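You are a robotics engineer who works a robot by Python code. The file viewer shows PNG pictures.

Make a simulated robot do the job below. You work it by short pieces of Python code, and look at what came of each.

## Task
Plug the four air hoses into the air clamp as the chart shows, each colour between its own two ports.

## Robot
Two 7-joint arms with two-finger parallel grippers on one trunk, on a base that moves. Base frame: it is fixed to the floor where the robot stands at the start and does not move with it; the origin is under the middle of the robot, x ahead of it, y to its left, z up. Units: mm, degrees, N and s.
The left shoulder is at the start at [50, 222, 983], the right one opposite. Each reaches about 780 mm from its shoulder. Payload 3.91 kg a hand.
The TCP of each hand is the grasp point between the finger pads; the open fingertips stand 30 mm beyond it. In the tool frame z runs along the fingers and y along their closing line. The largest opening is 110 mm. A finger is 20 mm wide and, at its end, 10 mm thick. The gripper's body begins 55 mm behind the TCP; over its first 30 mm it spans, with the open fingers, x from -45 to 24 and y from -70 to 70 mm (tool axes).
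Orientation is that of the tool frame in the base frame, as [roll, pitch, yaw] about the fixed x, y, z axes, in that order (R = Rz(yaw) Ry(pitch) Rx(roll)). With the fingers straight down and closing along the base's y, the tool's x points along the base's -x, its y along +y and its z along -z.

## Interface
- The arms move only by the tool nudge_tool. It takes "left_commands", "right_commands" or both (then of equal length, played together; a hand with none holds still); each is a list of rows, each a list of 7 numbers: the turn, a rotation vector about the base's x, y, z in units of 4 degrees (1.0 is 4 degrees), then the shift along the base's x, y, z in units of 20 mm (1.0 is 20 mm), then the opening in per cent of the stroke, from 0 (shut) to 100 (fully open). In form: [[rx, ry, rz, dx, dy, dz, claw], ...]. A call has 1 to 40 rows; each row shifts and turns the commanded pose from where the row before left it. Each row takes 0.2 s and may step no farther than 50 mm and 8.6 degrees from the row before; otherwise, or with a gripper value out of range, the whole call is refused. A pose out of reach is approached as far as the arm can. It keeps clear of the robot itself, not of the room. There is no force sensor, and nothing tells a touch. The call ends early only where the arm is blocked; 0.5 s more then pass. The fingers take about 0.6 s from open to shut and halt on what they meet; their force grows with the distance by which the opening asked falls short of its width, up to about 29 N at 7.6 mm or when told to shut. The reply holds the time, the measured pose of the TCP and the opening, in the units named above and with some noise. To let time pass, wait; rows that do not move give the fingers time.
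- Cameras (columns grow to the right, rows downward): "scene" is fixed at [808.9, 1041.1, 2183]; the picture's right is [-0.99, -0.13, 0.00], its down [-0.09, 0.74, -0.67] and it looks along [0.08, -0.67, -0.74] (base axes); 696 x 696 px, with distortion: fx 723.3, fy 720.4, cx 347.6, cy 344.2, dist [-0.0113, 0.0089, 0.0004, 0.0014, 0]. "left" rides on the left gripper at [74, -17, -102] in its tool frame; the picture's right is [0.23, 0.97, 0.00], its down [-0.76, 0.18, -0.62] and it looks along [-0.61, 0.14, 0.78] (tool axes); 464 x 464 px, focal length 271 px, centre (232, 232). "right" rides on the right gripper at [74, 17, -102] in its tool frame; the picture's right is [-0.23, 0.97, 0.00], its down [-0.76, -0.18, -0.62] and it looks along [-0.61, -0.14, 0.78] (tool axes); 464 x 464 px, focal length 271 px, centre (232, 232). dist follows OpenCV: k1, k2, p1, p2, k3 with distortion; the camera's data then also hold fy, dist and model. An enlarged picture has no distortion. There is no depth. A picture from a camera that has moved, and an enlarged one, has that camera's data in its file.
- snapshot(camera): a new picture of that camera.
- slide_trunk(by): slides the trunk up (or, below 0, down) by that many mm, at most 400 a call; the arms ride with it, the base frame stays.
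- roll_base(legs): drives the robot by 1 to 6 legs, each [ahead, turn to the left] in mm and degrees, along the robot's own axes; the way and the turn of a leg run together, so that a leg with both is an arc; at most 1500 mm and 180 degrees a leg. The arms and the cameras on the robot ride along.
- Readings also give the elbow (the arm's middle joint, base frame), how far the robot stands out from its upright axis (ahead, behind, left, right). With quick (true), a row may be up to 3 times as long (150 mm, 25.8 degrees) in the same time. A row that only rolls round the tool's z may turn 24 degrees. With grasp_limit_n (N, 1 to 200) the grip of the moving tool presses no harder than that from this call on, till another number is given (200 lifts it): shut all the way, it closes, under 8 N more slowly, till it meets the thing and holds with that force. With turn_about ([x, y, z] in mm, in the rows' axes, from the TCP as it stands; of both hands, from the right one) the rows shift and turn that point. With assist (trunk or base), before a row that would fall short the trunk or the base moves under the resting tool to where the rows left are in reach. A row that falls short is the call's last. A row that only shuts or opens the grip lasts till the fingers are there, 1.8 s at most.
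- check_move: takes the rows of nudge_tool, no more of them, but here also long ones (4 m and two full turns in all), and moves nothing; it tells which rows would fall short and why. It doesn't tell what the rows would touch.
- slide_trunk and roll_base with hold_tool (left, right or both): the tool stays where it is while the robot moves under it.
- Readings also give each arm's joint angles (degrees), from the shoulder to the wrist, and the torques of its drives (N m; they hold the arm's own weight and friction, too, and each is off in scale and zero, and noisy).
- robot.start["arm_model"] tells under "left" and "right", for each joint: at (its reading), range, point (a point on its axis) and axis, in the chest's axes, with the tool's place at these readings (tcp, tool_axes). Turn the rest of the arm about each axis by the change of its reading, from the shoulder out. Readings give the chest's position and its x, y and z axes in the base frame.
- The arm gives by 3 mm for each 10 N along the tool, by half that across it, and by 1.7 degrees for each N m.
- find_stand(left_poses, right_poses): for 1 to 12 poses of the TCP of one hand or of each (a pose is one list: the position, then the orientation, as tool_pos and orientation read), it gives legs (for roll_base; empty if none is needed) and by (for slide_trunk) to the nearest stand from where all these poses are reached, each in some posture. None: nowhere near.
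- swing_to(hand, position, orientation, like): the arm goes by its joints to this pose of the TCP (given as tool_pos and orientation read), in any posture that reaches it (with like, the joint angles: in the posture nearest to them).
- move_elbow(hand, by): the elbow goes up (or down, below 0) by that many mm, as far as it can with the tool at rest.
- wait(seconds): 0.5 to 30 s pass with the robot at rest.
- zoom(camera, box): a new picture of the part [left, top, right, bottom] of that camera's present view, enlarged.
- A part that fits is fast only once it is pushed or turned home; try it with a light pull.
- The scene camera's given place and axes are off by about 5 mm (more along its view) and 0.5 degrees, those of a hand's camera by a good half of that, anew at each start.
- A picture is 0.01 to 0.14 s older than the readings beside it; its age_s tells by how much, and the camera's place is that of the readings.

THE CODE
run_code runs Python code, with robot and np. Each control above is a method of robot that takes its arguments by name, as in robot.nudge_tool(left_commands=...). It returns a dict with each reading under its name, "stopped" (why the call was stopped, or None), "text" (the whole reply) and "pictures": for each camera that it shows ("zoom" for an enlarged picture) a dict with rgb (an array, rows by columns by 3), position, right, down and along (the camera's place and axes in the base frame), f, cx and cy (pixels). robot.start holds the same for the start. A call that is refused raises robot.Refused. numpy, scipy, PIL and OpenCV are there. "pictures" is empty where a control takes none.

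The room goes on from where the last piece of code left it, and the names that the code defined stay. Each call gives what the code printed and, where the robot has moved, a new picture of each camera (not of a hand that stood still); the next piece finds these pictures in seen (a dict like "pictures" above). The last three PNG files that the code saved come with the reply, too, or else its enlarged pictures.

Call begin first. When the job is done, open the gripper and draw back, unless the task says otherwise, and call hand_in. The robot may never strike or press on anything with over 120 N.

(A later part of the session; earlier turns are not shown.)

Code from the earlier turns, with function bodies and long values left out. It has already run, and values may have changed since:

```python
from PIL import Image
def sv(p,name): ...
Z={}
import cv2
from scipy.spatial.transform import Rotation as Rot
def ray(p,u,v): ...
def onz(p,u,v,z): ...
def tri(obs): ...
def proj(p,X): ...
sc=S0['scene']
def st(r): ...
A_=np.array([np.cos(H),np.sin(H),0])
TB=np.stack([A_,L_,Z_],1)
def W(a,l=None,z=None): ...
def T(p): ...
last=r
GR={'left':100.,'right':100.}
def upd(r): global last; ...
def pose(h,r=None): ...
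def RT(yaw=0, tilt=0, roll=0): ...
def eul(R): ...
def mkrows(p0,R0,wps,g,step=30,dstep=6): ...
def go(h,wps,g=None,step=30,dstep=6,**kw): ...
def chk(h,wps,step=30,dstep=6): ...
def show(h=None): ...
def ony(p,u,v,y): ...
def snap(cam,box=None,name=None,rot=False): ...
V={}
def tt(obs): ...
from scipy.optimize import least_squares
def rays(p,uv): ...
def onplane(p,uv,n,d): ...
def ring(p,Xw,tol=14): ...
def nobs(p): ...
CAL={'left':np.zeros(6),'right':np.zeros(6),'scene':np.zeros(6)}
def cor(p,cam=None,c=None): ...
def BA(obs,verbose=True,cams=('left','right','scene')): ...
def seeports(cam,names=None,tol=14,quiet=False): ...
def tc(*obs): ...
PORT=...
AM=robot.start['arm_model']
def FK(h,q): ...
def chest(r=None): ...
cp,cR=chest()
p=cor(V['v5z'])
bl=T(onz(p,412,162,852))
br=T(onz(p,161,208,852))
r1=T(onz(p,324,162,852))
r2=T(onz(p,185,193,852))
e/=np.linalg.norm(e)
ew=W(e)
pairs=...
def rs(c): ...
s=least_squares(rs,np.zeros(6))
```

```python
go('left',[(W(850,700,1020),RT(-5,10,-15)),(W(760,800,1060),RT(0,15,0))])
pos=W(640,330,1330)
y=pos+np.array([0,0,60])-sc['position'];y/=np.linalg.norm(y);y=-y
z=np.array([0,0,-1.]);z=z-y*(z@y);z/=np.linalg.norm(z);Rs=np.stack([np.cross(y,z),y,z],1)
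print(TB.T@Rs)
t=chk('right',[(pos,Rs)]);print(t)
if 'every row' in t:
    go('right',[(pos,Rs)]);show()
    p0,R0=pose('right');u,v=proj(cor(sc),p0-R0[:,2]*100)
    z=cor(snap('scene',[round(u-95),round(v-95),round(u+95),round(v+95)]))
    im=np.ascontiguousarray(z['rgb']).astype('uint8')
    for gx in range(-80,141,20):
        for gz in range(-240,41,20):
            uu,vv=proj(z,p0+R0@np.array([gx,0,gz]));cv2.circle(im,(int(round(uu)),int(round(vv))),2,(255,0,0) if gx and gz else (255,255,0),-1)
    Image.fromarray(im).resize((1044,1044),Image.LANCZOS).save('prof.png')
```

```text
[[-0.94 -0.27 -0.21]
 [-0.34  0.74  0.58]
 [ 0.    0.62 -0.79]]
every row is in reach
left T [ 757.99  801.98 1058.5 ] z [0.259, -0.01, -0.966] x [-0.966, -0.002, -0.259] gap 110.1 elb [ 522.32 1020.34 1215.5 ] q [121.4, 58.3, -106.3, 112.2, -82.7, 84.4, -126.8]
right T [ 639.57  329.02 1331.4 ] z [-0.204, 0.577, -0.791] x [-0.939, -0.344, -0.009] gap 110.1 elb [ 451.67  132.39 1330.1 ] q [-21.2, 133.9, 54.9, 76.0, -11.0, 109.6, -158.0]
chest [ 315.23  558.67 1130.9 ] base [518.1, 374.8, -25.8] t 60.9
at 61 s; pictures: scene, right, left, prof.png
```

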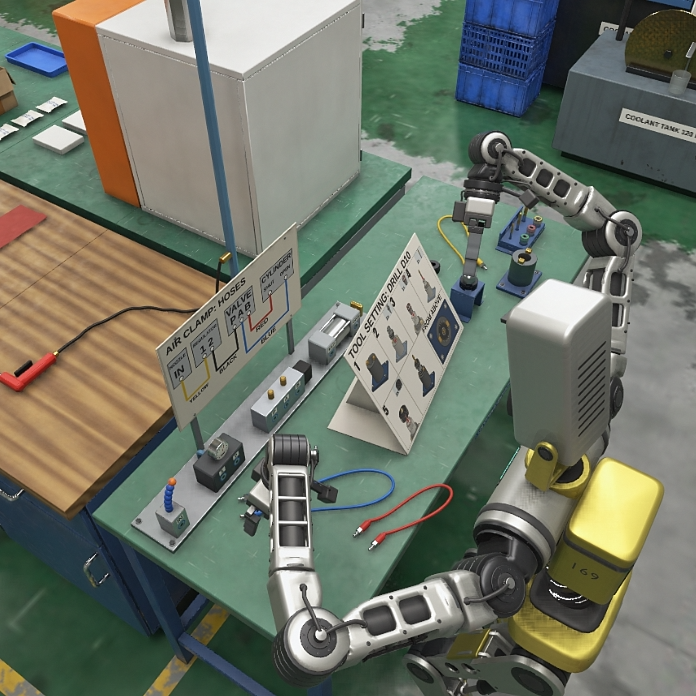

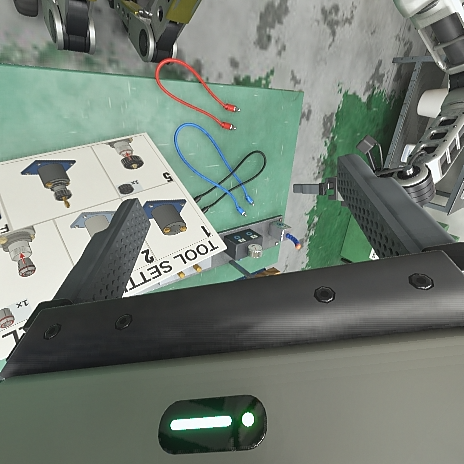

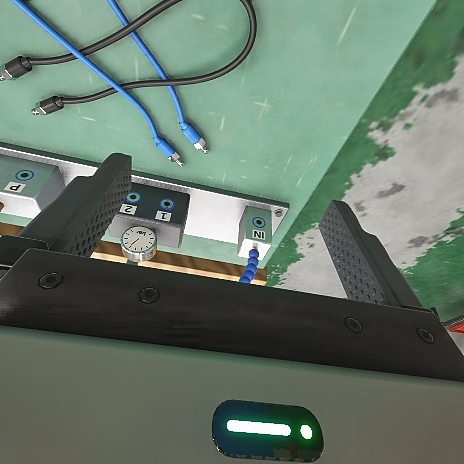

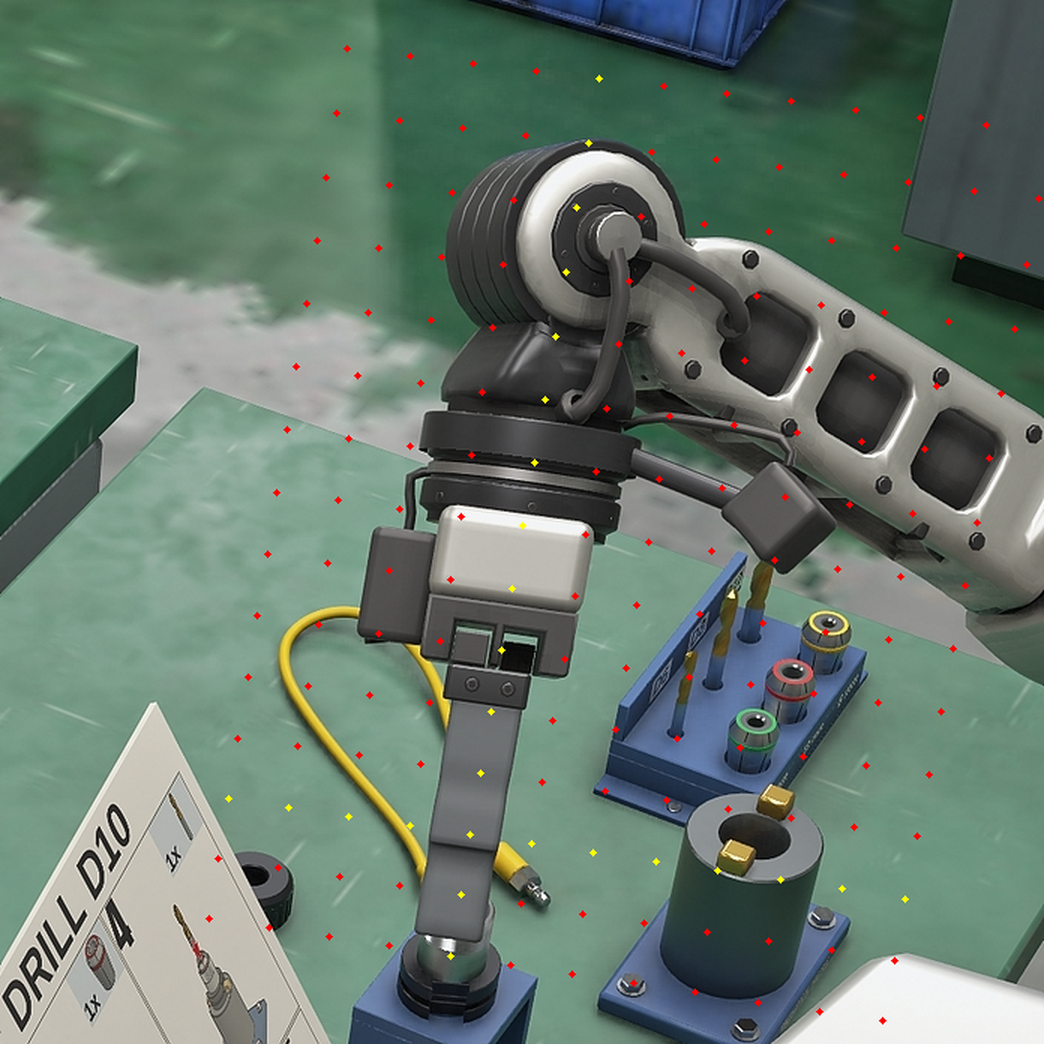

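```python
def IK(h,p,R,q0,cp,cR,qn=None,it=60):
    q=np.array(q0,float);rg=np.array(AM[h]['range']);pt=cR.T@(p-cp);Rt=cR.T@R
    for i in range(it):
        pp,RR,pts,axs=FK(h,q)
        e=np.r_[(pt-pp)/200,Rot.from_matrix(Rt@RR.T).as_rotvec()]
        J=np.vstack([np.cross(axs,pp-pts).T/200,axs.T])
        Ji=J.T@np.linalg.inv(J@J.T+1e-3*np.eye(6));dq=Ji@e
        if qn is not None and i<it-10: dq+=(np.eye(7)-Ji@J)@np.radians(qn-q)*0.2
        dq*=min(1,0.25/max(1e-9,np.abs(dq).max()))
        q=np.clip(q+np.degrees(dq),rg[:,0],rg[:,1])
        if qn is None and np.abs(e).max()<1e-4:break
    return q,np.linalg.norm(e[:3])*200+np.degrees(np.linalg.norm(e[3:]))
def tripts(a,b,c,s=8):
    a,b,c=map(np.array,(a,b,c));n=int(max(np.linalg.norm(b-a),np.linalg.norm(c-a))/s)+1
    return [a+(b-a)*i/n+(c-a)*j/n for i in range(n+1) for j in range(n+1-i)]
def quad(a,b,c,d): return tripts(a,b,d)+tripts(c,b,d)
from scipy.spatial import cKDTree
OFF=np.zeros(3)
cardp=np.array(quad((664,465,852),(733,55,852),(883,77,1113),(813,493,1113))+tripts((855,414,852),(793,403,1066),(678,383,852))+tripts((900,164,852),(841,153,1066),(719,133,852)),float)
chartp=np.array(quad((1032,760,1000),(1032,335,1000),(1032,335,1255),(1032,760,1255))+[(1036,l,z) for l in (360,372,699,711) for z in range(860,1000,8)],float)
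KD={'card':cKDTree(cardp),'chart':cKDTree(chartp)}
BOX={'nozzle':((946,853,860),(986,892,922)),'pipe':((935,860,920),(975,885,1000)),'reg':((946,680,860),(1000,760,926)),'gauge':((955,698,926),(982,742,968)),'valve':((946,452,860),(990,583,922)),'knobs':((960,485,922),(976,550,942)),'cyl':((946,200,860),(998,358,926)),'table':((565,-483,800),(1137,940,850))}
def handpts(h,gap):
    s=-1 if h=='left' else 1
    P=[]
    def box(x0,x1,y0,y1,z0,z1,st=10):
        return [(x,y,z,0) for x in np.linspace(x0,x1,int((x1-x0)/st)+2) for y in np.linspace(y0,y1,int((y1-y0)/st)+2) for z in np.linspace(z0,z1,int((z1-z0)/st)+2)]
    body=box(-24,24,-70,70,-100,-55)+box(-45,-24,-35,35,-95,-58)
    cam=[(82,s*17+y,-110,18) for y in (-12,0,12)]+[(x,s*10,-120,7) for x in (40,55,70)]+[(0,0,z,36) for z in (-125,-150)]
    fin=box(-10,10,gap/2,gap/2+10,0,30)+box(-10,10,-gap/2-10,-gap/2,0,30)+box(-11,11,gap/2,gap/2+20,-55,0)+box(-11,11,-gap/2-20,-gap/2,-55,0)
    return {'body':np.array(body,float),'cam':np.array(cam,float),'fin':np.array(fin,float)}
def clear(h,q,cp,cR,gap=16,pR=None,top=4):
    p,R,pts,_=FK(h,q);pts=cp+pts@cR.T;p=cp+cR@p;R=cR@R
    if pR is not None:p,R=pR
    parts={k:(p+v[:,:3]@R.T,v[:,3]) for k,v in handpts(h,gap).items()}
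    t=np.linspace(0,1,20)[:,None]
    parts['upper']=(pts[1]+(pts[3]-pts[1])*t,np.full(20,55.));parts['fore']=(pts[3]+(pts[5]-pts[3])*t,np.linspace(52,44,20))
    out=[]
    for k,(X,r) in parts.items():
        X=X@TB-OFF
        for n,kd in KD.items(): out.append((round(float((kd.query(X)[0]-r).min())),k,n))
        for n,(lo,hi) in BOX.items():
            d=np.maximum(np.array(lo)-X,X-np.array(hi));dd=np.linalg.norm(np.maximum(d,0),axis=1)+np.minimum(d.max(1),0)
            out.append((round(float((dd-r).min())),k,n))
    return sorted(out)[:top]
def stance(a,l,z,hd):
    return W(a,l,z),TB@Rot.from_euler('z',hd,degrees=True).as_matrix()
def inspose(k,tilt,roll,back=18):
    R=RT(0,tilt,roll);return W(PORT[k])-A_*back-R[:,2]*24.5,R
rg=np.array(AM['left']['range'])
rng=np.random.default_rng(0)
for k,tilt,roll,lr in [('OPEN',-12,-15,400),('SHUT',0,-15,500),('B',10,-10,600),('IN',25,0,800),('2',25,0,800)]:
    cp_,cR_=stance(320,lr,1200,-90);p,R=inspose(k,tilt,roll,30)
    sols=[]
    for i in range(14):
        q,e=IK('left',p,R,rng.uniform(rg[:,0],rg[:,1])*.7,cp_,cR_)
        if e<0.5: sols.append(q)
    print(k)
    for q in sols:
        print(np.round(q).tolist(),T(cp_+cR_@FK('left',q)[2][3]).round(),clear('left',q,cp_,cR_,top=3))
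```

```text
OPEN
[-21.0, 37.0, 70.0, 92.0, -123.0, 115.0, -137.0] [737. 425. 987.] [(-49, 'fore', 'card'), (-43, 'upper', 'card'), (10, 'fin', 'cyl')]
[113.0, 44.0, 114.0, 92.0, -104.0, -70.0, -39.0] [ 763.  162. 1271.] [(10, 'fin', 'cyl'), (10, 'fore', 'card'), (19, 'body', 'cyl')]
[68.0, 32.0, 103.0, 92.0, -67.0, -108.0, -36.0] [ 716.  126. 1106.] [(-41, 'fore', 'card'), (10, 'fin', 'cyl'), (19, 'body', 'cyl')]
[-54.0, 47.0, 66.0, 92.0, -95.0, 90.0, -128.0] [ 773.  497. 1081.] [(-46, 'fore', 'card'), (-34, 'upper', 'card'), (10, 'fin', 'cyl')]
[-8.0, 121.0, -74.0, 92.0, -164.0, -40.0, -6.0] [ 807.  326. 1335.] [(10, 'fin', 'cyl'), (19, 'body', 'cyl'), (23, 'cam', 'card')]
[-21.0, 37.0, 70.0, 92.0, 57.0, -115.0, 43.0] [737. 425. 987.] [(-49, 'fore', 'card'), (-43, 'upper', 'card'), (10, 'fin', 'cyl')]
[90.0, 123.0, -110.0, 92.0, 110.0, -65.0, 49.0] [ 801.  498. 1194.] [(7, 'fore', 'card'), (10, 'fin', 'cyl'), (19, 'body', 'cyl')]
[-28.0, 125.0, -69.0, 92.0, 39.0, 46.0, 159.0] [ 797.  271. 1333.] [(10, 'fin', 'cyl'), (19, 'body', 'cyl'), (23, 'cam', 'card')]
SHUT
[148.0, 147.0, -110.0, 104.0, -123.0, 103.0, -130.0] [720. 573. 994.] [(-20, 'fore', 'card'), (19, 'fin', 'cyl'), (20, 'cam', 'card')]
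[-29.0, 32.0, 70.0, 104.0, 55.0, -105.0, 48.0] [716. 563. 986.] [(-23, 'fore', 'card'), (19, 'fin', 'cyl'), (20, 'cam', 'card')]
[-44.0, 37.0, 68.0, 104.0, 66.0, -94.0, 55.0] [ 735.  602. 1030.] [(-15, 'fore', 'card'), (19, 'fin', 'cyl'), (20, 'cam', 'card')]
[-27.0, 130.0, -71.0, 104.0, 58.0, 32.0, 140.0] [ 782.  364. 1355.] [(19, 'fin', 'cyl'), (20, 'cam', 'card'), (23, 'fore', 'card')]
[-31.0, 33.0, 70.0, 104.0, 56.0, -104.0, 49.0] [719. 568. 991.] [(-22, 'fore', 'card'), (19, 'fin', 'cyl'), (20, 'cam', 'card')]
[-16.0, 28.0, 74.0, 104.0, 42.0, -115.0, 39.0] [700. 513. 955.] [(-42, 'fore', 'card'), (-12, 'upper', 'card'), (19, 'fin', 'cyl')]
[-16.0, 28.0, 74.0, 104.0, 42.0, -115.0, 39.0] [700. 513. 955.] [(-42, 'fore', 'card'), (-12, 'upper', 'card'), (19, 'fin', 'cyl')]
[-66.0, 44.0, 68.0, 104.0, 79.0, -76.0, 60.0] [ 761.  632. 1111.] [(-15, 'fore', 'card'), (19, 'fin', 'cyl'), (20, 'cam', 'card')]
[-40.0, 35.0, 69.0, 104.0, -117.0, 97.0, -127.0] [ 729.  592. 1016.] [(-17, 'fore', 'card'), (19, 'fin', 'cyl'), (20, 'cam', 'card')]
B
[-19.0, 22.0, 76.0, 114.0, 32.0, -113.0, 35.0] [671. 631. 943.] [(14, 'fore', 'card'), (19, 'fin', 'valve'), (27, 'cam', 'card')]
[2.0, 129.0, -83.0, 114.0, 13.0, 5.0, 172.0] [ 787.  555. 1371.] [(18, 'fore', 'card'), (19, 'fin', 'valve'), (27, 'cam', 'card')]
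[51.0, 19.0, 100.0, 114.0, -43.0, -106.0, -36.0] [ 659.  338. 1025.] [(-43, 'fore', 'card'), (19, 'fin', 'valve'), (27, 'cam', 'card')]
[-25.0, 23.0, 74.0, 114.0, 38.0, -109.0, 40.0] [677. 656. 956.] [(16, 'fore', 'card'), (19, 'fin', 'valve'), (27, 'cam', 'card')]
[-24.0, 23.0, 75.0, 114.0, 38.0, -110.0, 40.0] [677. 654. 955.] [(16, 'fore', 'card'), (19, 'fin', 'valve'), (27, 'cam', 'card')]
[34.0, 128.0, -94.0, 114.0, 98.0, -20.0, 75.0] [ 788.  645. 1339.] [(19, 'fin', 'valve'), (21, 'fore', 'card'), (27, 'cam', 'card')]
[2.0, 129.0, -83.0, 114.0, -164.0, -5.0, -11.0] [ 787.  554. 1371.] [(18, 'fore', 'card'), (19, 'fin', 'valve'), (27, 'cam', 'card')]
[84.0, 27.0, 109.0, 114.0, 116.0, 80.0, 125.0] [ 695.  296. 1167.] [(-37, 'fore', 'card'), (19, 'fin', 'valve'), (27, 'cam', 'card')]
[52.0, 130.0, -100.0, 114.0, -91.0, 32.0, -103.0] [ 784.  689. 1306.] [(19, 'fin', 'valve'), (22, 'fore', 'card'), (27, 'cam', 'card')]
IN
[-19.0, 120.0, -107.0, 120.0, 123.0, 41.0, 56.0] [ 809.  713. 1328.] [(14, 'body', 'pipe'), (19, 'fin', 'nozzle'), (19, 'fin', 'pipe')]
[-13.0, 7.0, 109.0, 120.0, 18.0, -106.0, -9.0] [597. 824. 916.] [(11, 'upper', 'table'), (14, 'body', 'pipe'), (14, 'fore', 'table')]
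[-39.0, 118.0, -95.0, 120.0, 123.0, 50.0, 64.0] [ 814.  673. 1296.] [(14, 'body', 'pipe'), (19, 'fin', 'nozzle'), (19, 'fin', 'pipe')]
[47.0, 145.0, -126.0, 120.0, -155.0, 16.0, -61.0] [ 726.  929. 1352.] [(14, 'body', 'pipe'), (19, 'fin', 'nozzle'), (19, 'fin', 'pipe')]
[44.0, 144.0, -126.0, 120.0, 17.0, -15.0, 129.0] [ 732.  918. 1357.] [(14, 'body', 'pipe'), (19, 'fin', 'nozzle'), (19, 'fin', 'pipe')]
[80.0, 54.0, 118.0, 120.0, -49.0, -76.0, -94.0] [ 794.  595. 1162.] [(14, 'body', 'pipe'), (19, 'fin', 'nozzle'), (19, 'fin', 'pipe')]
[-66.0, 3.0, 79.0, 120.0, 50.0, -73.0, 36.0] [ 576. 1019. 1076.] [(14, 'body', 'pipe'), (19, 'fin', 'nozzle'), (19, 'fin', 'pipe')]
[-31.0, 2.0, 100.0, 120.0, 32.0, -98.0, 9.0] [574. 906. 948.] [(14, 'body', 'pipe'), (19, 'fin', 'nozzle'), (19, 'fin', 'pipe')]
[43.0, 143.0, -126.0, 120.0, 14.0, -14.0, 133.0] [ 734.  914. 1358.] [(14, 'body', 'pipe'), (19, 'fin', 'nozzle'), (19, 'fin', 'pipe')]
[35.0, 33.0, 126.0, 120.0, 153.0, 101.0, 117.0] [717. 620. 996.] [(14, 'body', 'pipe'), (19, 'fin', 'nozzle'), (19, 'fin', 'pipe')]
2
[40.0, 7.0, 97.0, 124.0, -32.0, -95.0, -30.0] [596. 564. 973.] [(19, 'fin', 'reg'), (34, 'fin', 'table'), (38, 'body', 'gauge')]
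[31.0, 6.0, 93.0, 124.0, -27.0, -99.0, -21.0] [592. 601. 946.] [(19, 'fin', 'reg'), (34, 'fin', 'table'), (38, 'body', 'gauge')]
[-40.0, 138.0, -65.0, 124.0, 149.0, 24.0, 55.0] [ 756.  609. 1353.] [(19, 'fin', 'reg'), (34, 'fin', 'table'), (38, 'body', 'gauge')]
[59.0, 10.0, 105.0, 124.0, 138.0, 83.0, 135.0] [ 614.  505. 1045.] [(19, 'fin', 'reg'), (34, 'fin', 'table'), (38, 'body', 'gauge')]
[20.0, 6.0, 88.0, 124.0, -20.0, -104.0, -11.0] [592. 648. 924.] [(19, 'fin', 'reg'), (19, 'upper', 'table'), (22, 'fore', 'table')]
[50.0, 8.0, 101.0, 124.0, -38.0, -88.0, -39.0] [ 604.  528. 1011.] [(19, 'fin', 'reg'), (34, 'fin', 'table'), (38, 'body', 'gauge')]
[34.0, 127.0, -94.0, 124.0, 48.0, -37.0, 122.0] [ 792.  842. 1335.] [(19, 'fin', 'reg'), (34, 'fin', 'table'), (38, 'body', 'gauge')]
[-25.0, 15.0, 69.0, 124.0, 18.0, -104.0, 37.0] [640. 864. 942.] [(19, 'fin', 'reg'), (34, 'fin', 'table'), (37, 'upper', 'table')]
[-17.0, 13.0, 72.0, 124.0, 11.0, -107.0, 28.0] [626. 827. 924.] [(19, 'fin', 'reg'), (19, 'upper', 'table'), (22, 'fore', 'table')]
[21.0, 6.0, 88.0, 124.0, -20.0, -103.0, -12.0] [592. 644. 926.] [(19, 'fin', 'reg'), (21, 'upper', 'table'), (24, 'fore', 'table')]
[-5.0, 129.0, -77.0, 124.0, 24.0, -22.0, 163.0] [ 786.  731. 1371.] [(19, 'fin', 'reg'), (34, 'fin', 'table'), (38, 'body', 'gauge')]
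[27.0, 127.0, -91.0, 124.0, 46.0, -34.0, 127.0] [ 792.  824. 1345.] [(19, 'fin', 'reg'), (34, 'fin', 'table'), (38, 'body', 'gauge')]
[-34.0, 19.0, 67.0, 124.0, 24.0, -101.0, 46.0] [655. 896. 965.] [(19, 'fin', 'reg'), (34, 'fin', 'table'), (38, 'body', 'gauge')]
at 61 s; pictures: none, as the robot has not moved
```

```python
qL=np.array([113.7, 38.3, -113.1, 86.5, -78.2, 76.5, -134.5])
def sweep(h,p,R,q0,cp,cR,n=7,st=12):
    q,e=IK(h,p,R,q0,cp,cR)
    if e>0.5:return []
    out=[q]
    for sgn in (1,-1):
        qq=q.copy();prev=None
        for i in range(n):
            pp,RR,pts,axs=FK(h,qq);J=np.vstack([np.cross(axs,pp-pts).T/200,axs.T]);nv=np.linalg.svd(J)[2][-1]
            if prev is None: nv=nv*np.sign(nv[0])*sgn
            elif nv@prev<0:nv=-nv
            prev=nv;qq,e=IK(h,p,R,qq+nv*st,cp,cR)
            if e>0.5:break
            out=out+[qq] if sgn>0 else [qq]+out
    return out
for k,tilt,roll,S in [('OPEN',-12,-15,(350,200,1240,-30)),('OPEN',-12,-15,(340,250,1240,-45)),('OPEN',-12,-15,(340,200,1240,-45)),('SHUT',-5,-15,(340,250,1240,-45))]:
    cp_,cR_=stance(*S);p,R=inspose(k,tilt,roll,30)
    print(k,S,T(cp_+cR_@np.array([50,222,0])))
    for q in sweep('left',p,R,qL,cp_,cR_,n=6,st=15):
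        print(np.round(q).tolist(),T(cp_+cR_@FK('left',q)[2][3]).round(),clear('left',q,cp_,cR_,top=3))
```

```text
OPEN (350, 200, 1240, -30) [ 504.3   367.26 1240.  ]
[47.0, 50.0, -49.0, 76.0, -98.0, 86.0, -136.0] [ 751.  476. 1111.] [(-45, 'fore', 'card'), (0, 'upper', 'card'), (10, 'fin', 'cyl')]
[53.0, 52.0, -60.0, 76.0, -92.0, 82.0, -135.0] [ 758.  481. 1131.] [(-42, 'fore', 'card'), (3, 'upper', 'card'), (10, 'fin', 'cyl')]
[60.0, 54.0, -71.0, 76.0, -86.0, 77.0, -135.0] [ 765.  483. 1151.] [(-29, 'fore', 'card'), (7, 'upper', 'card'), (10, 'fin', 'cyl')]
[67.0, 55.0, -82.0, 76.0, -80.0, 73.0, -136.0] [ 770.  483. 1170.] [(-17, 'fore', 'card'), (10, 'fin', 'cyl'), (17, 'upper', 'card')]
[74.0, 55.0, -94.0, 76.0, -75.0, 69.0, -137.0] [ 776.  480. 1188.] [(-5, 'fore', 'card'), (10, 'fin', 'cyl'), (19, 'body', 'cyl')]
[81.0, 55.0, -105.0, 76.0, -69.0, 65.0, -138.0] [ 780.  475. 1206.] [(5, 'fore', 'card'), (10, 'fin', 'cyl'), (19, 'body', 'cyl')]
[88.0, 53.0, -116.0, 76.0, -63.0, 61.0, -140.0] [ 785.  468. 1224.] [(10, 'fin', 'cyl'), (13, 'fore', 'card'), (19, 'body', 'cyl')]
[94.0, 51.0, -126.0, 76.0, -56.0, 57.0, -143.0] [ 788.  458. 1242.] [(10, 'fin', 'cyl'), (19, 'body', 'cyl'), (20, 'fore', 'card')]
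[99.0, 48.0, -136.0, 76.0, -48.0, 53.0, -146.0] [ 792.  446. 1259.] [(10, 'fin', 'cyl'), (19, 'body', 'cyl'), (23, 'cam', 'card')]
[103.0, 44.0, -145.0, 76.0, -39.0, 50.0, -151.0] [ 794.  431. 1275.] [(10, 'fin', 'cyl'), (19, 'body', 'cyl'), (23, 'cam', 'card')]
[104.0, 44.0, -147.0, 76.0, -37.0, 49.0, -152.0] [ 794.  428. 1278.] [(10, 'fin', 'cyl'), (19, 'body', 'cyl'), (23, 'cam', 'card')]
[104.0, 44.0, -147.0, 76.0, -37.0, 49.0, -152.0] [ 794.  428. 1278.] [(10, 'fin', 'cyl'), (19, 'body', 'cyl'), (23, 'cam', 'card')]
[104.0, 44.0, -147.0, 76.0, -37.0, 49.0, -152.0] [ 794.  428. 1278.] [(10, 'fin', 'cyl'), (19, 'body', 'cyl'), (23, 'cam', 'card')]
OPEN (340, 250, 1240, -45) [ 532.33  371.62 1240.  ]
[41.0, 69.0, -53.0, 84.0, -86.0, 74.0, -130.0] [ 788.  501. 1157.] [(-20, 'fore', 'card'), (-4, 'upper', 'card'), (10, 'fin', 'cyl')]
[49.0, 71.0, -65.0, 84.0, -82.0, 71.0, -130.0] [ 793.  501. 1172.] [(-8, 'fore', 'card'), (8, 'upper', 'card'), (10, 'fin', 'cyl')]
[58.0, 72.0, -76.0, 84.0, -79.0, 68.0, -131.0] [ 797.  499. 1185.] [(1, 'fore', 'card'), (10, 'fin', 'cyl'), (19, 'body', 'cyl')]
[67.0, 72.0, -87.0, 84.0, -75.0, 65.0, -132.0] [ 800.  496. 1197.] [(8, 'fore', 'card'), (10, 'fin', 'cyl'), (19, 'body', 'cyl')]
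[75.0, 72.0, -99.0, 84.0, -72.0, 62.0, -132.0] [ 804.  492. 1209.] [(10, 'fin', 'cyl'), (15, 'fore', 'card'), (19, 'body', 'cyl')]
[84.0, 71.0, -110.0, 84.0, -68.0, 60.0, -134.0] [ 807.  488. 1221.] [(10, 'fin', 'cyl'), (19, 'body', 'cyl'), (20, 'fore', 'card')]
[92.0, 70.0, -121.0, 84.0, -64.0, 57.0, -135.0] [ 810.  482. 1234.] [(10, 'fin', 'cyl'), (19, 'body', 'cyl'), (23, 'cam', 'card')]
[100.0, 68.0, -132.0, 84.0, -59.0, 54.0, -137.0] [ 813.  474. 1248.] [(10, 'fin', 'cyl'), (19, 'body', 'cyl'), (23, 'cam', 'card')]
[106.0, 65.0, -143.0, 84.0, -53.0, 50.0, -140.0] [ 815.  463. 1263.] [(10, 'fin', 'cyl'), (19, 'body', 'cyl'), (23, 'cam', 'card')]
[109.0, 64.0, -147.0, 84.0, -50.0, 49.0, -141.0] [ 817.  458. 1270.] [(10, 'fin', 'cyl'), (19, 'body', 'cyl'), (23, 'cam', 'card')]
[109.0, 64.0, -147.0, 84.0, -50.0, 49.0, -141.0] [ 817.  458. 1270.] [(10, 'fin', 'cyl'), (19, 'body', 'cyl'), (23, 'cam', 'card')]
[109.0, 64.0, -147.0, 84.0, -50.0, 49.0, -141.0] [ 817.  458. 1270.] [(10, 'fin', 'cyl'), (19, 'body', 'cyl'), (23, 'cam', 'card')]
[109.0, 64.0, -147.0, 84.0, -50.0, 49.0, -141.0] [ 817.  458. 1270.] [(10, 'fin', 'cyl'), (19, 'body', 'cyl'), (23, 'cam', 'card')]
OPEN (340, 200, 1240, -45) [ 532.33  321.62 1240.  ]
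[39.0, 78.0, -57.0, 87.0, -79.0, 69.0, -136.0] [ 777.  483. 1185.] [(-6, 'fore', 'card'), (10, 'fin', 'cyl'), (19, 'body', 'cyl')]
[49.0, 79.0, -69.0, 87.0, -76.0, 67.0, -136.0] [ 781.  481. 1195.] [(-1, 'fore', 'card'), (10, 'fin', 'cyl'), (19, 'body', 'cyl')]
[58.0, 79.0, -80.0, 87.0, -74.0, 65.0, -137.0] [ 783.  479. 1203.] [(4, 'fore', 'card'), (10, 'fin', 'cyl'), (19, 'body', 'cyl')]
[68.0, 79.0, -91.0, 87.0, -72.0, 64.0, -138.0] [ 786.  477. 1211.] [(8, 'fore', 'card'), (10, 'fin', 'cyl'), (19, 'body', 'cyl')]
[77.0, 79.0, -102.0, 87.0, -70.0, 62.0, -138.0] [ 788.  474. 1219.] [(10, 'fin', 'cyl'), (12, 'fore', 'card'), (19, 'body', 'cyl')]
[86.0, 78.0, -114.0, 87.0, -67.0, 60.0, -139.0] [ 790.  471. 1227.] [(10, 'fin', 'cyl'), (16, 'fore', 'card'), (19, 'body', 'cyl')]
[95.0, 77.0, -125.0, 87.0, -65.0, 58.0, -140.0] [ 793.  467. 1236.] [(10, 'fin', 'cyl'), (19, 'body', 'cyl'), (20, 'fore', 'card')]
[104.0, 76.0, -136.0, 87.0, -61.0, 55.0, -142.0] [ 796.  461. 1247.] [(10, 'fin', 'cyl'), (19, 'body', 'cyl'), (23, 'cam', 'card')]
[112.0, 73.0, -147.0, 87.0, -56.0, 53.0, -144.0] [ 800.  453. 1260.] [(10, 'fin', 'cyl'), (19, 'body', 'cyl'), (23, 'cam', 'card')]
[112.0, 73.0, -147.0, 87.0, -56.0, 53.0, -144.0] [ 800.  453. 1260.] [(10, 'fin', 'cyl'), (19, 'body', 'cyl'), (23, 'cam', 'card')]
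[112.0, 73.0, -147.0, 87.0, -56.0, 53.0, -144.0] [ 800.  453. 1260.] [(10, 'fin', 'cyl'), (19, 'body', 'cyl'), (23, 'cam', 'card')]
[112.0, 73.0, -147.0, 87.0, -56.0, 53.0, -144.0] [ 800.  453. 1260.] [(10, 'fin', 'cyl'), (19, 'body', 'cyl'), (23, 'cam', 'card')]
[112.0, 73.0, -147.0, 87.0, -56.0, 53.0, -144.0] [ 800.  453. 1260.] [(10, 'fin', 'cyl'), (19, 'body', 'cyl'), (23, 'cam', 'card')]
SHUT (340, 250, 1240, -45) [ 532.33  371.62 1240.  ]
[40.0, 90.0, -67.0, 95.0, -76.0, 55.0, -139.0] [ 755.  571. 1232.] [(11, 'fore', 'card'), (16, 'fin', 'cyl'), (27, 'cam', 'card')]
[50.0, 90.0, -78.0, 95.0, -76.0, 56.0, -139.0] [ 755.  571. 1232.] [(11, 'fore', 'card'), (16, 'fin', 'cyl'), (27, 'cam', 'card')]
[61.0, 90.0, -88.0, 95.0, -76.0, 56.0, -139.0] [ 754.  571. 1232.] [(11, 'fore', 'card'), (16, 'fin', 'cyl'), (27, 'cam', 'card')]
[72.0, 90.0, -99.0, 95.0, -76.0, 56.0, -139.0] [ 754.  571. 1231.] [(11, 'fore', 'card'), (16, 'fin', 'cyl'), (27, 'cam', 'card')]
[82.0, 90.0, -109.0, 95.0, -76.0, 56.0, -139.0] [ 754.  571. 1231.] [(11, 'fore', 'card'), (16, 'fin', 'cyl'), (27, 'cam', 'card')]
[93.0, 90.0, -120.0, 95.0, -76.0, 56.0, -139.0] [ 754.  571. 1231.] [(11, 'fore', 'card'), (16, 'fin', 'cyl'), (27, 'cam', 'card')]
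[104.0, 90.0, -130.0, 95.0, -76.0, 56.0, -139.0] [ 754.  571. 1230.] [(11, 'fore', 'card'), (16, 'fin', 'cyl'), (27, 'cam', 'card')]
[114.0, 91.0, -141.0, 95.0, -76.0, 56.0, -139.0] [ 754.  572. 1230.] [(10, 'fore', 'card'), (16, 'fin', 'cyl'), (27, 'cam', 'card')]
[120.0, 91.0, -147.0, 95.0, -76.0, 56.0, -139.0] [ 754.  572. 1229.] [(10, 'fore', 'card'), (16, 'fin', 'cyl'), (27, 'cam', 'card')]
[120.0, 91.0, -147.0, 95.0, -76.0, 56.0, -139.0] [ 754.  572. 1229.] [(10, 'fore', 'card'), (16, 'fin', 'cyl'), (27, 'cam', 'card')]
[120.0, 91.0, -147.0, 95.0, -76.0, 56.0, -139.0] [ 754.  572. 1229.] [(10, 'fore', 'card'), (16, 'fin', 'cyl'), (27, 'cam', 'card')]
[120.0, 91.0, -147.0, 95.0, -76.0, 56.0, -139.0] [ 754.  572. 1229.] [(10, 'fore', 'card'), (16, 'fin', 'cyl'), (27, 'cam', 'card')]
[120.0, 91.0, -147.0, 95.0, -76.0, 56.0, -139.0] [ 754.  572. 1229.] [(10, 'fore', 'card'), (16, 'fin', 'cyl'), (27, 'cam', 'card')]
at 61 s; pictures: none, as the robot has not moved
```

```python
w=[(W(520,330,1230),RT(0,-25,30))]
t=chk('right',w);print(t)
if 'every row' in t:
    go('right',w);show('right')
snap('right',None,'hip')
snap('scene',[400,500,596,696],'hip_s')
```

```text
every row is in reach
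right T [ 522.44  330.34 1230.  ] z [-0.426, 0.456, -0.781] x [-0.904, -0.204, 0.375] gap 110.1 elb [ 393.27   73.05 1273.6 ] q [-8.1, 116.4, 45.9, 112.8, -9.2, 105.4, -131.7]
chest [ 315.33  558.93 1130.9 ] base [518.1, 374.8, -25.8] t 62.6
at 63 s; pictures: scene, right, hip.png, hip_s.png
```

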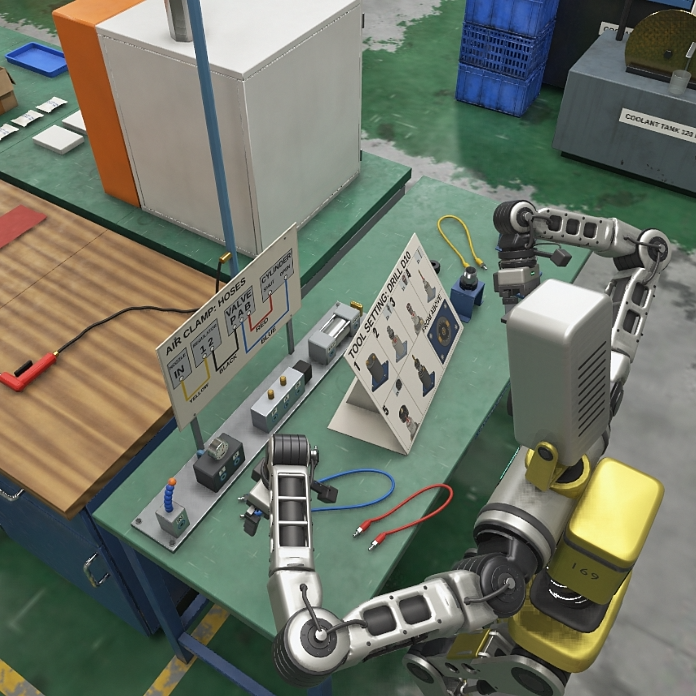

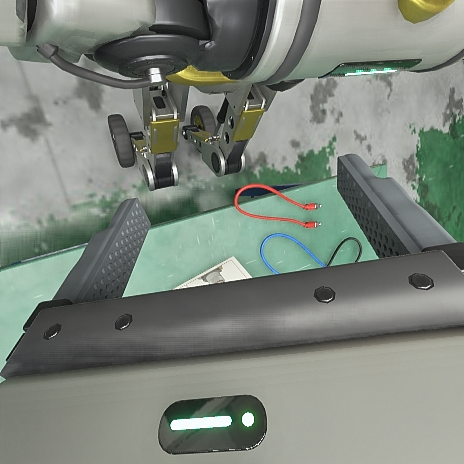

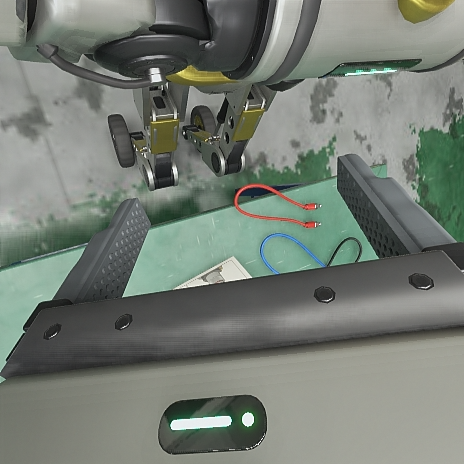

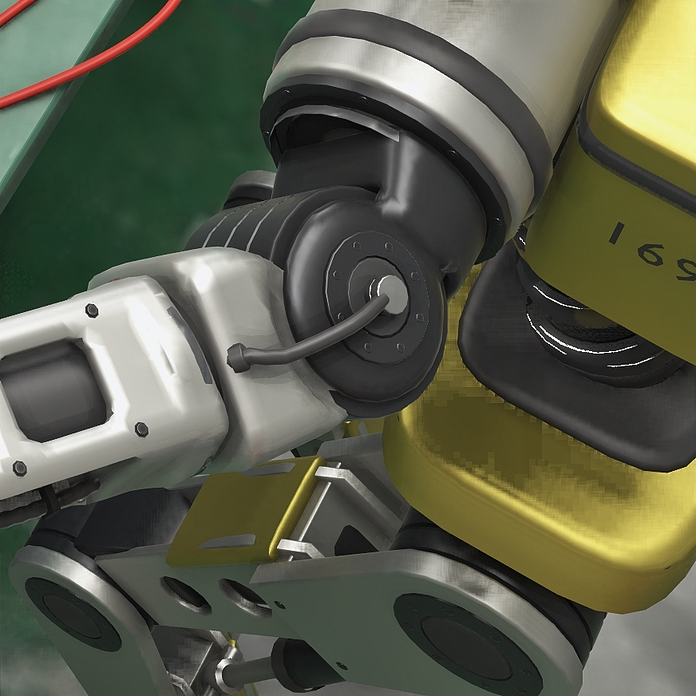

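```python
go('right',[(W(540,200,1250),RT(-10,0,0))])
go('left',[(W(790,760,1060),RT(0,15,0))])
r=upd(robot.slide_trunk(by=60,hold_tool='left'))
r=upd(robot.roll_base(legs=[[30,0],[0,-29]],hold_tool='left'))
show();seeports('left')
```

```text
left T [ 788.86  764.63 1060.5 ] z [0.259, 0.008, -0.966] x [-0.966, -0.01, -0.259] gap 110.1 elb [ 607.23 1003.66 1152.8 ] q [125.7, 103.6, -107.8, 137.2, -96.8, 101.1, -117.6]
right T [ 369.09  137.46 1310.3 ] z [0.001, 0.001, -1.0] x [-0.784, 0.621, 0.0] gap 110.1 elb [ 114.66  161.82 1366.2 ] q [23.9, 126.6, 17.4, 106.9, -39.6, 114.9, -144.3]
chest [ 344.73  557.41 1190.2 ] base [545.0, 362.2, -54.1] t 72.8
[('IN', [872.7, 893.2], 9.82, 0.1), ('1', [742.8, 894.6], 9.99, 0.1), ('2', [698.1, 894.8], 9.99, 0.09), ('P', [564.5, 895.7], 9.72, 0.09)]
at 73 s; pictures: scene, right, left, 213_zoom.png, 214_zoom.png, 215_zoom.png
```

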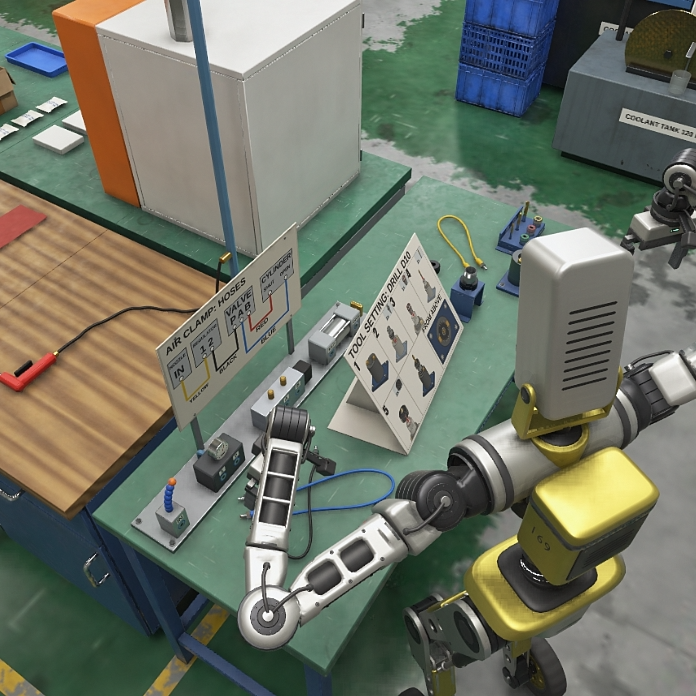

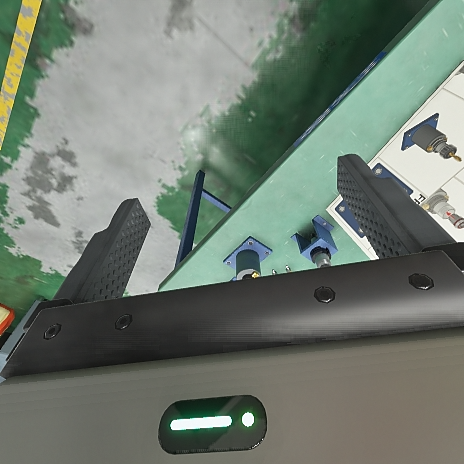

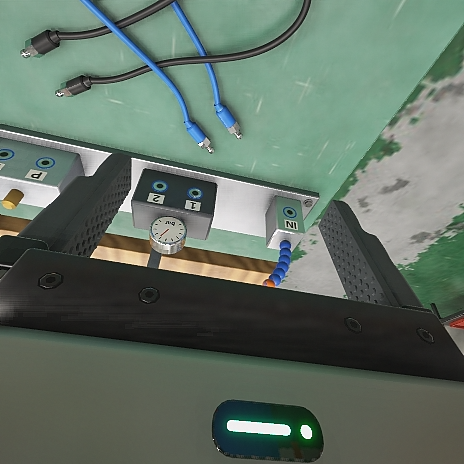

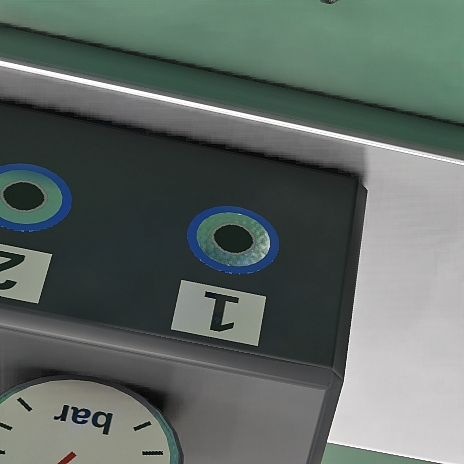

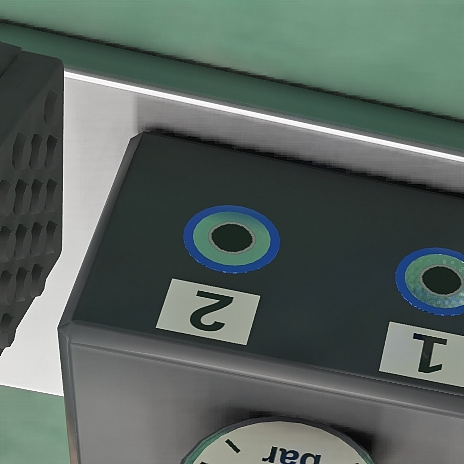

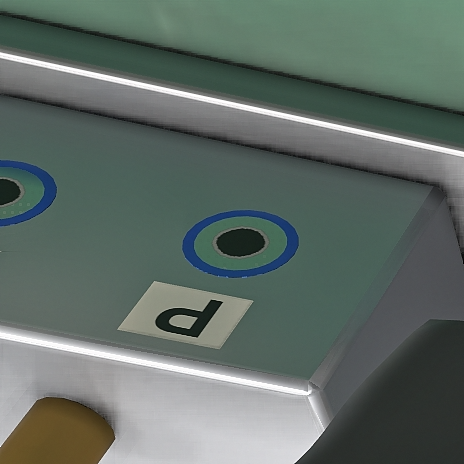

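```python
def myclear(h='left',top=3):
    cp,cR=chest();return clear(h,last[h+'_joint angles'],cp,cR,gap=last[h+'_finger_gap'],pR=pose(h),top=top)
def simpath(h,wps,gap=16,step=25,verbose=False):
    cp,cR=chest();q=np.array(last[h+'_joint angles']);p0,R0=pose(h);worst={};
    for row in mkrows(p0,R0,wps,0,step,8):
        p0=p0+np.array(row[3:6])*20;R0=Rot.from_rotvec(np.array(row[:3])*4,degrees=True).as_matrix()@R0
        q,e=IK(h,p0,R0,q,cp,cR,it=15)
        for d,a,b in clear(h,q,cp,cR,gap,top=4):
            worst[(a,b)]=min(d,worst.get((a,b),999))
        if e>1: worst[('ik','fail')]=-round(e)
    return sorted([(d,)+k for k,d in worst.items()])[:4],np.round(q).tolist()
def lying(p,ball,rear,z=857.5):
    q=cor(p);b=T(onz(q,*ball,z));r=T(onz(q,*rear,z));d=b-r;n=np.linalg.norm(d);d/=n
    return b,d,np.degrees(np.arctan2(d[1],d[0])),n
b,d,yaw,n=lying(V['bl_b'],(213,347),(97,257));print(b,d,yaw,n)
def gpose(b,d,tilt,s=27,up=0,zt=24.5):
    yaw=np.degrees(np.arctan2(d[1],d[0]));R=RT(yaw,tilt)
    return W(b-d*s)-R[:,2]*(zt+up),R
r=upd(robot.move_elbow(hand='left',by=100));show('left')
w=[(W(850,720,1000),RT(yaw,10)),gpose(b,d,10,up=35)]
print(simpath('left',w,30),chk('left',w))
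go('left',w,g=28);show('left');print(myclear())
snap('left',[182,150,282,250],'a')
```

```text
[902.13 752.5  857.5 ] [0.68 0.73 0.  ] 46.98024617232298 37.949714892591196
left T [ 788.4   762.31 1060.9 ] z [0.259, 0.008, -0.966] x [-0.966, -0.01, -0.259] gap 110.1 elb [ 584.46 1005.62 1249.8 ] q [52.9, 109.1, -45.2, 137.1, -89.1, 81.2, -116.5]
chest [ 343.4   558.12 1189.  ] base [545.0, 362.2, -54.1] t 75.1
([(21, 'body', 'gauge'), (35, 'fin', 'table'), (36, 'fin', 'reg'), (46, 'fin', 'gauge')], [39.0, 75.0, -48.0, 110.0, -113.0, 90.0, -73.0]) every row is in reach
left T [875.76 727.36 918.3 ] z [0.113, 0.129, -0.985] x [-0.672, -0.72, -0.172] gap 30.5 elb [ 696.46  943.87 1132.2 ] q [42.0, 75.7, -51.6, 110.2, -112.3, 89.0, -72.1]
chest [ 343.27  558.17 1189.5 ] base [545.1, 362.2, -54.1] t 77.8
[(22, 'body', 'gauge'), (37, 'fin', 'reg'), (37, 'fin', 'table')]
at 78 s; pictures: scene, left, a.png
```

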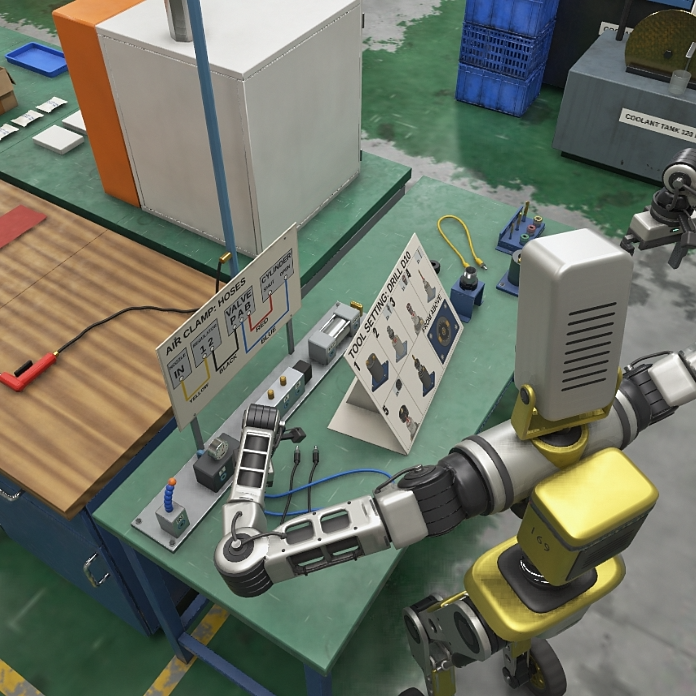

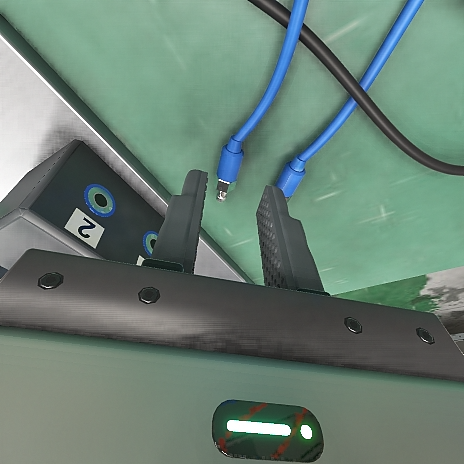

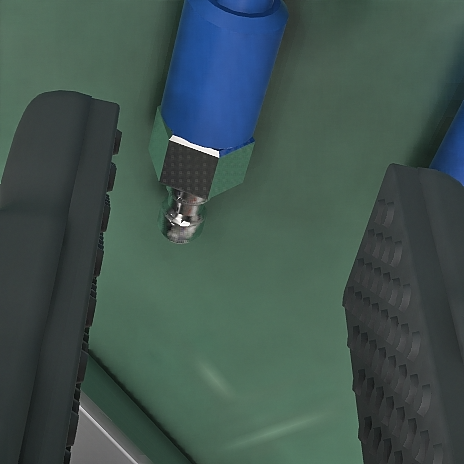

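```python
PL=[(0,2.2),(1.5,3.6),(5,3.6),(12,3.6),(12,8.0),(19,8.0),(19,7),(39.5,7),(41,5.8),(41,4.8),(48,4)]
def circ(c,d,r,n=40):
    u=np.cross(d,[0.01,0.02,1]);u/=np.linalg.norm(u);v=np.cross(d,u);t=np.linspace(0,2*np.pi,n)
    return c+r*(np.cos(t)[:,None]*u+np.sin(t)[:,None]*v)
def projn(p,X):
    v=np.asarray(X)-p['position'];z=v@p['along']
    return np.c_[p['cx']+p['f']*(v@p['right'])/z,p['cy']+p.get('fy',p['f'])*(v@p['down'])/z]
def draw(p,tip=None,d=None,name='ov',S=2,extra=(),prof=None,ret=False):
    q=cor(p);im=cv2.resize(np.ascontiguousarray(p['rgb']).astype('uint8'),None,fx=S,fy=S,interpolation=cv2.INTER_CUBIC)
    def pl(X,col):
        uv=(projn(q,X)+0.5)*S-0.5;cv2.polylines(im,[np.round(uv*16).astype('int32')],False,col,1,cv2.LINE_AA,4)
    if tip is not None:
        for s,r in prof or PL: pl(circ(tip-d*s,d,r),(255,255,0))
    for X,col in extra: pl(X,col)
    if ret:return im
    Image.fromarray(im).save(name+'.png')
snap('left',[190,130,268,208],'g1')
draw(V['g1'],W(b+d*3),W(d),'ov1');draw(V['bl_b'],W(b+d*3),W(d),'ov2');sv(V['g1'],'g1.png')
```

```text
at 78 s; pictures: ov1.png, ov2.png, g1.png
```

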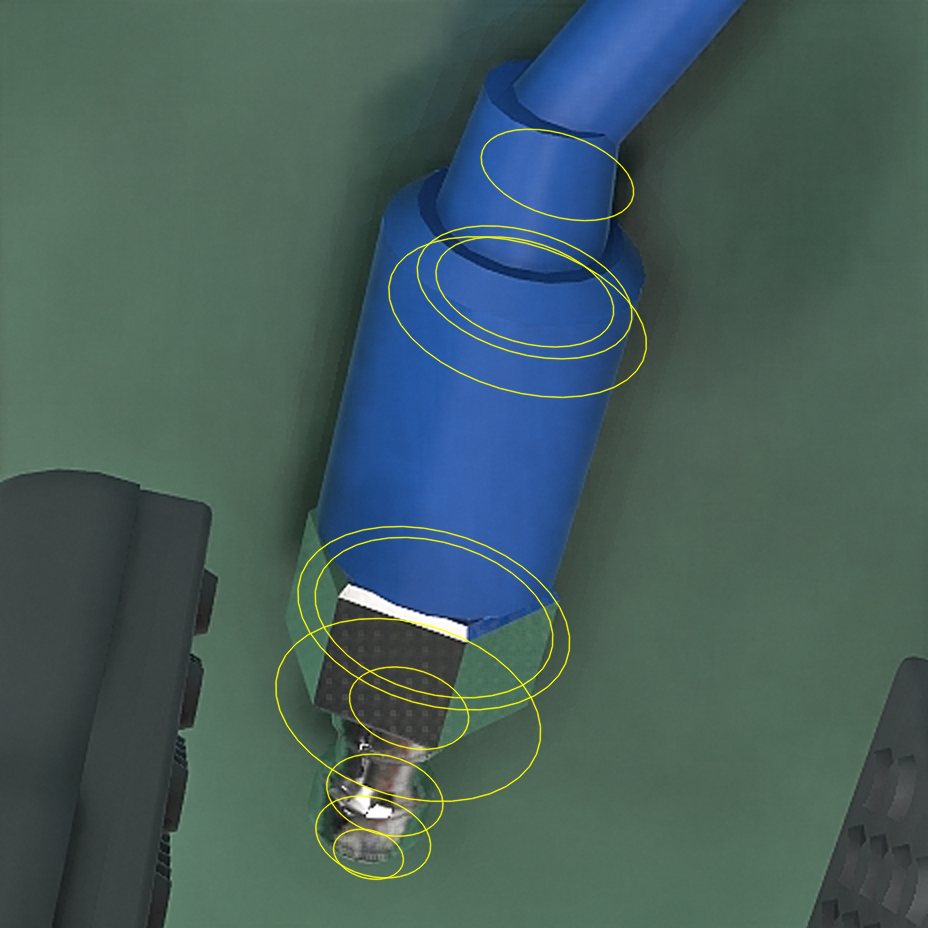

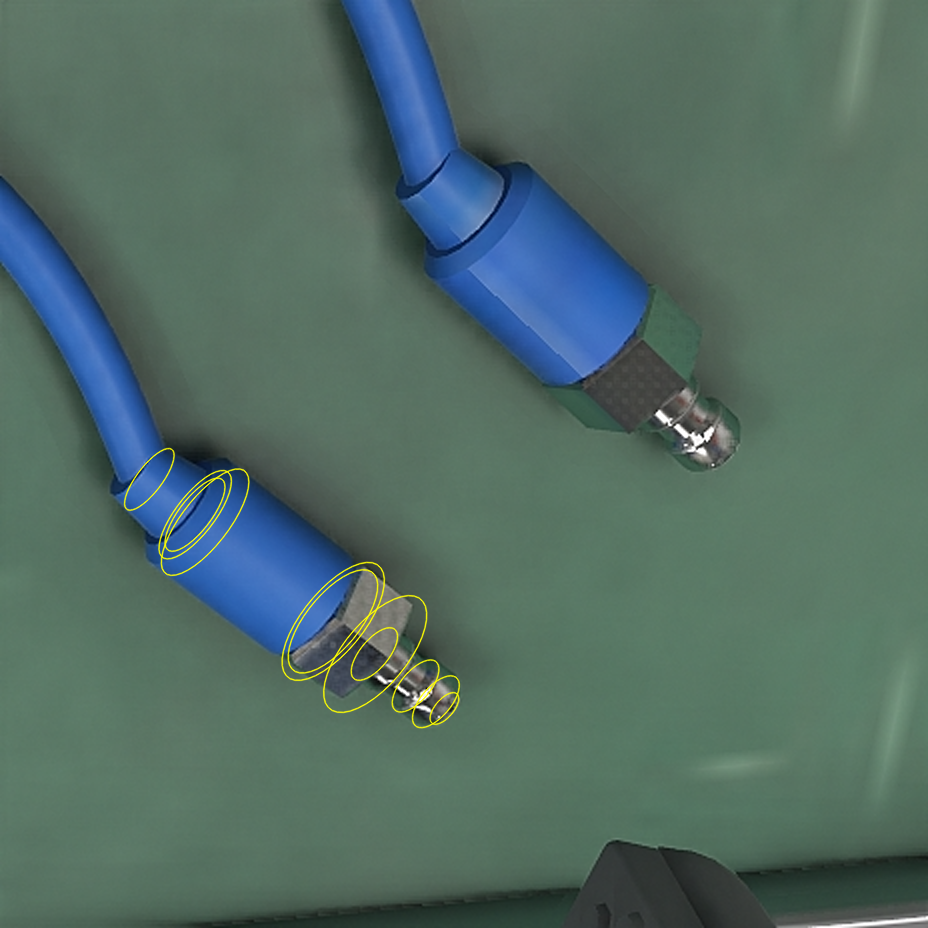

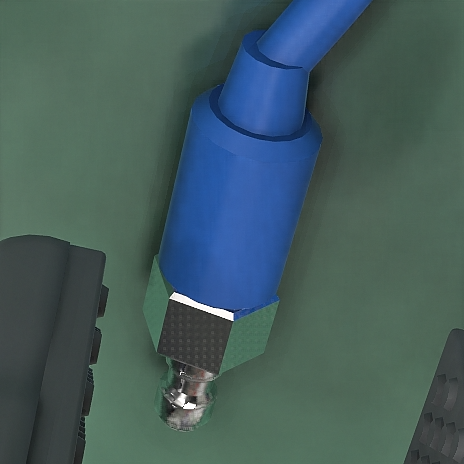

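```python
def fine(h,p,R,n=2,tol=0.7,g=None):
    r=go(h,[(p,R)],g=g,step=12,dstep=4)
    for i in range(n):
        p0,R0=pose(h)
        if np.linalg.norm(p0-p)<tol and np.linalg.norm(Rot.from_matrix(R@R0.T).as_rotvec(degrees=True))<0.4:break
        r=go(h,[(p,R)],step=12,dstep=4)
    p0,R0=pose(h);return T(p0-p)
def grip(h,g,n=1,**kw):
    GR[h]=g
    r=upd(robot.nudge_tool(**{h+'_commands':[[0,0,0,0,0,0,float(g)]]*n},**kw));return r[h+'_finger_gap']
b,d,yaw,n=lying(V['g1'],(185,408),(262,118));print(b,d,yaw,n)
pg,Rg=gpose(b,d,10,s=29,zt=25)
print(fine('left',pg-Rg[:,2]*12,Rg))
print(fine('left',pg,Rg));show('left')
snap('left',[182,150,282,250],'a')
print(grip('left',0));show('left')
snap('left',[182,150,282,250],'b')
```

```text
[902.45 752.17 857.5 ] [0.68 0.74 0.  ] 47.39813938837763 41.07678797354312
[-0.46 -1.21  0.76]
[-0.62  0.26  1.08]
left T [879.26 727.89 883.2 ] z [0.12, 0.125, -0.985] x [-0.667, -0.725, -0.174] gap 30.5 elb [ 696.9   938.89 1116.9 ] q [38.9, 73.8, -53.6, 107.1, -115.9, 84.1, -71.9]
chest [ 343.31  558.08 1189.5 ] base [545.0, 362.2, -54.1] t 81.9
13.3
left T [879.13 727.94 883.2 ] z [0.12, 0.125, -0.985] x [-0.667, -0.725, -0.174] gap 13.3 elb [ 696.9   938.89 1116.9 ] q [38.9, 73.8, -53.6, 107.1, -115.8, 84.1, -71.9]
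chest [ 343.4   558.12 1189.5 ] base [545.0, 362.2, -54.1] t 82.5
at 83 s; pictures: scene, left, a.png, b.png
```

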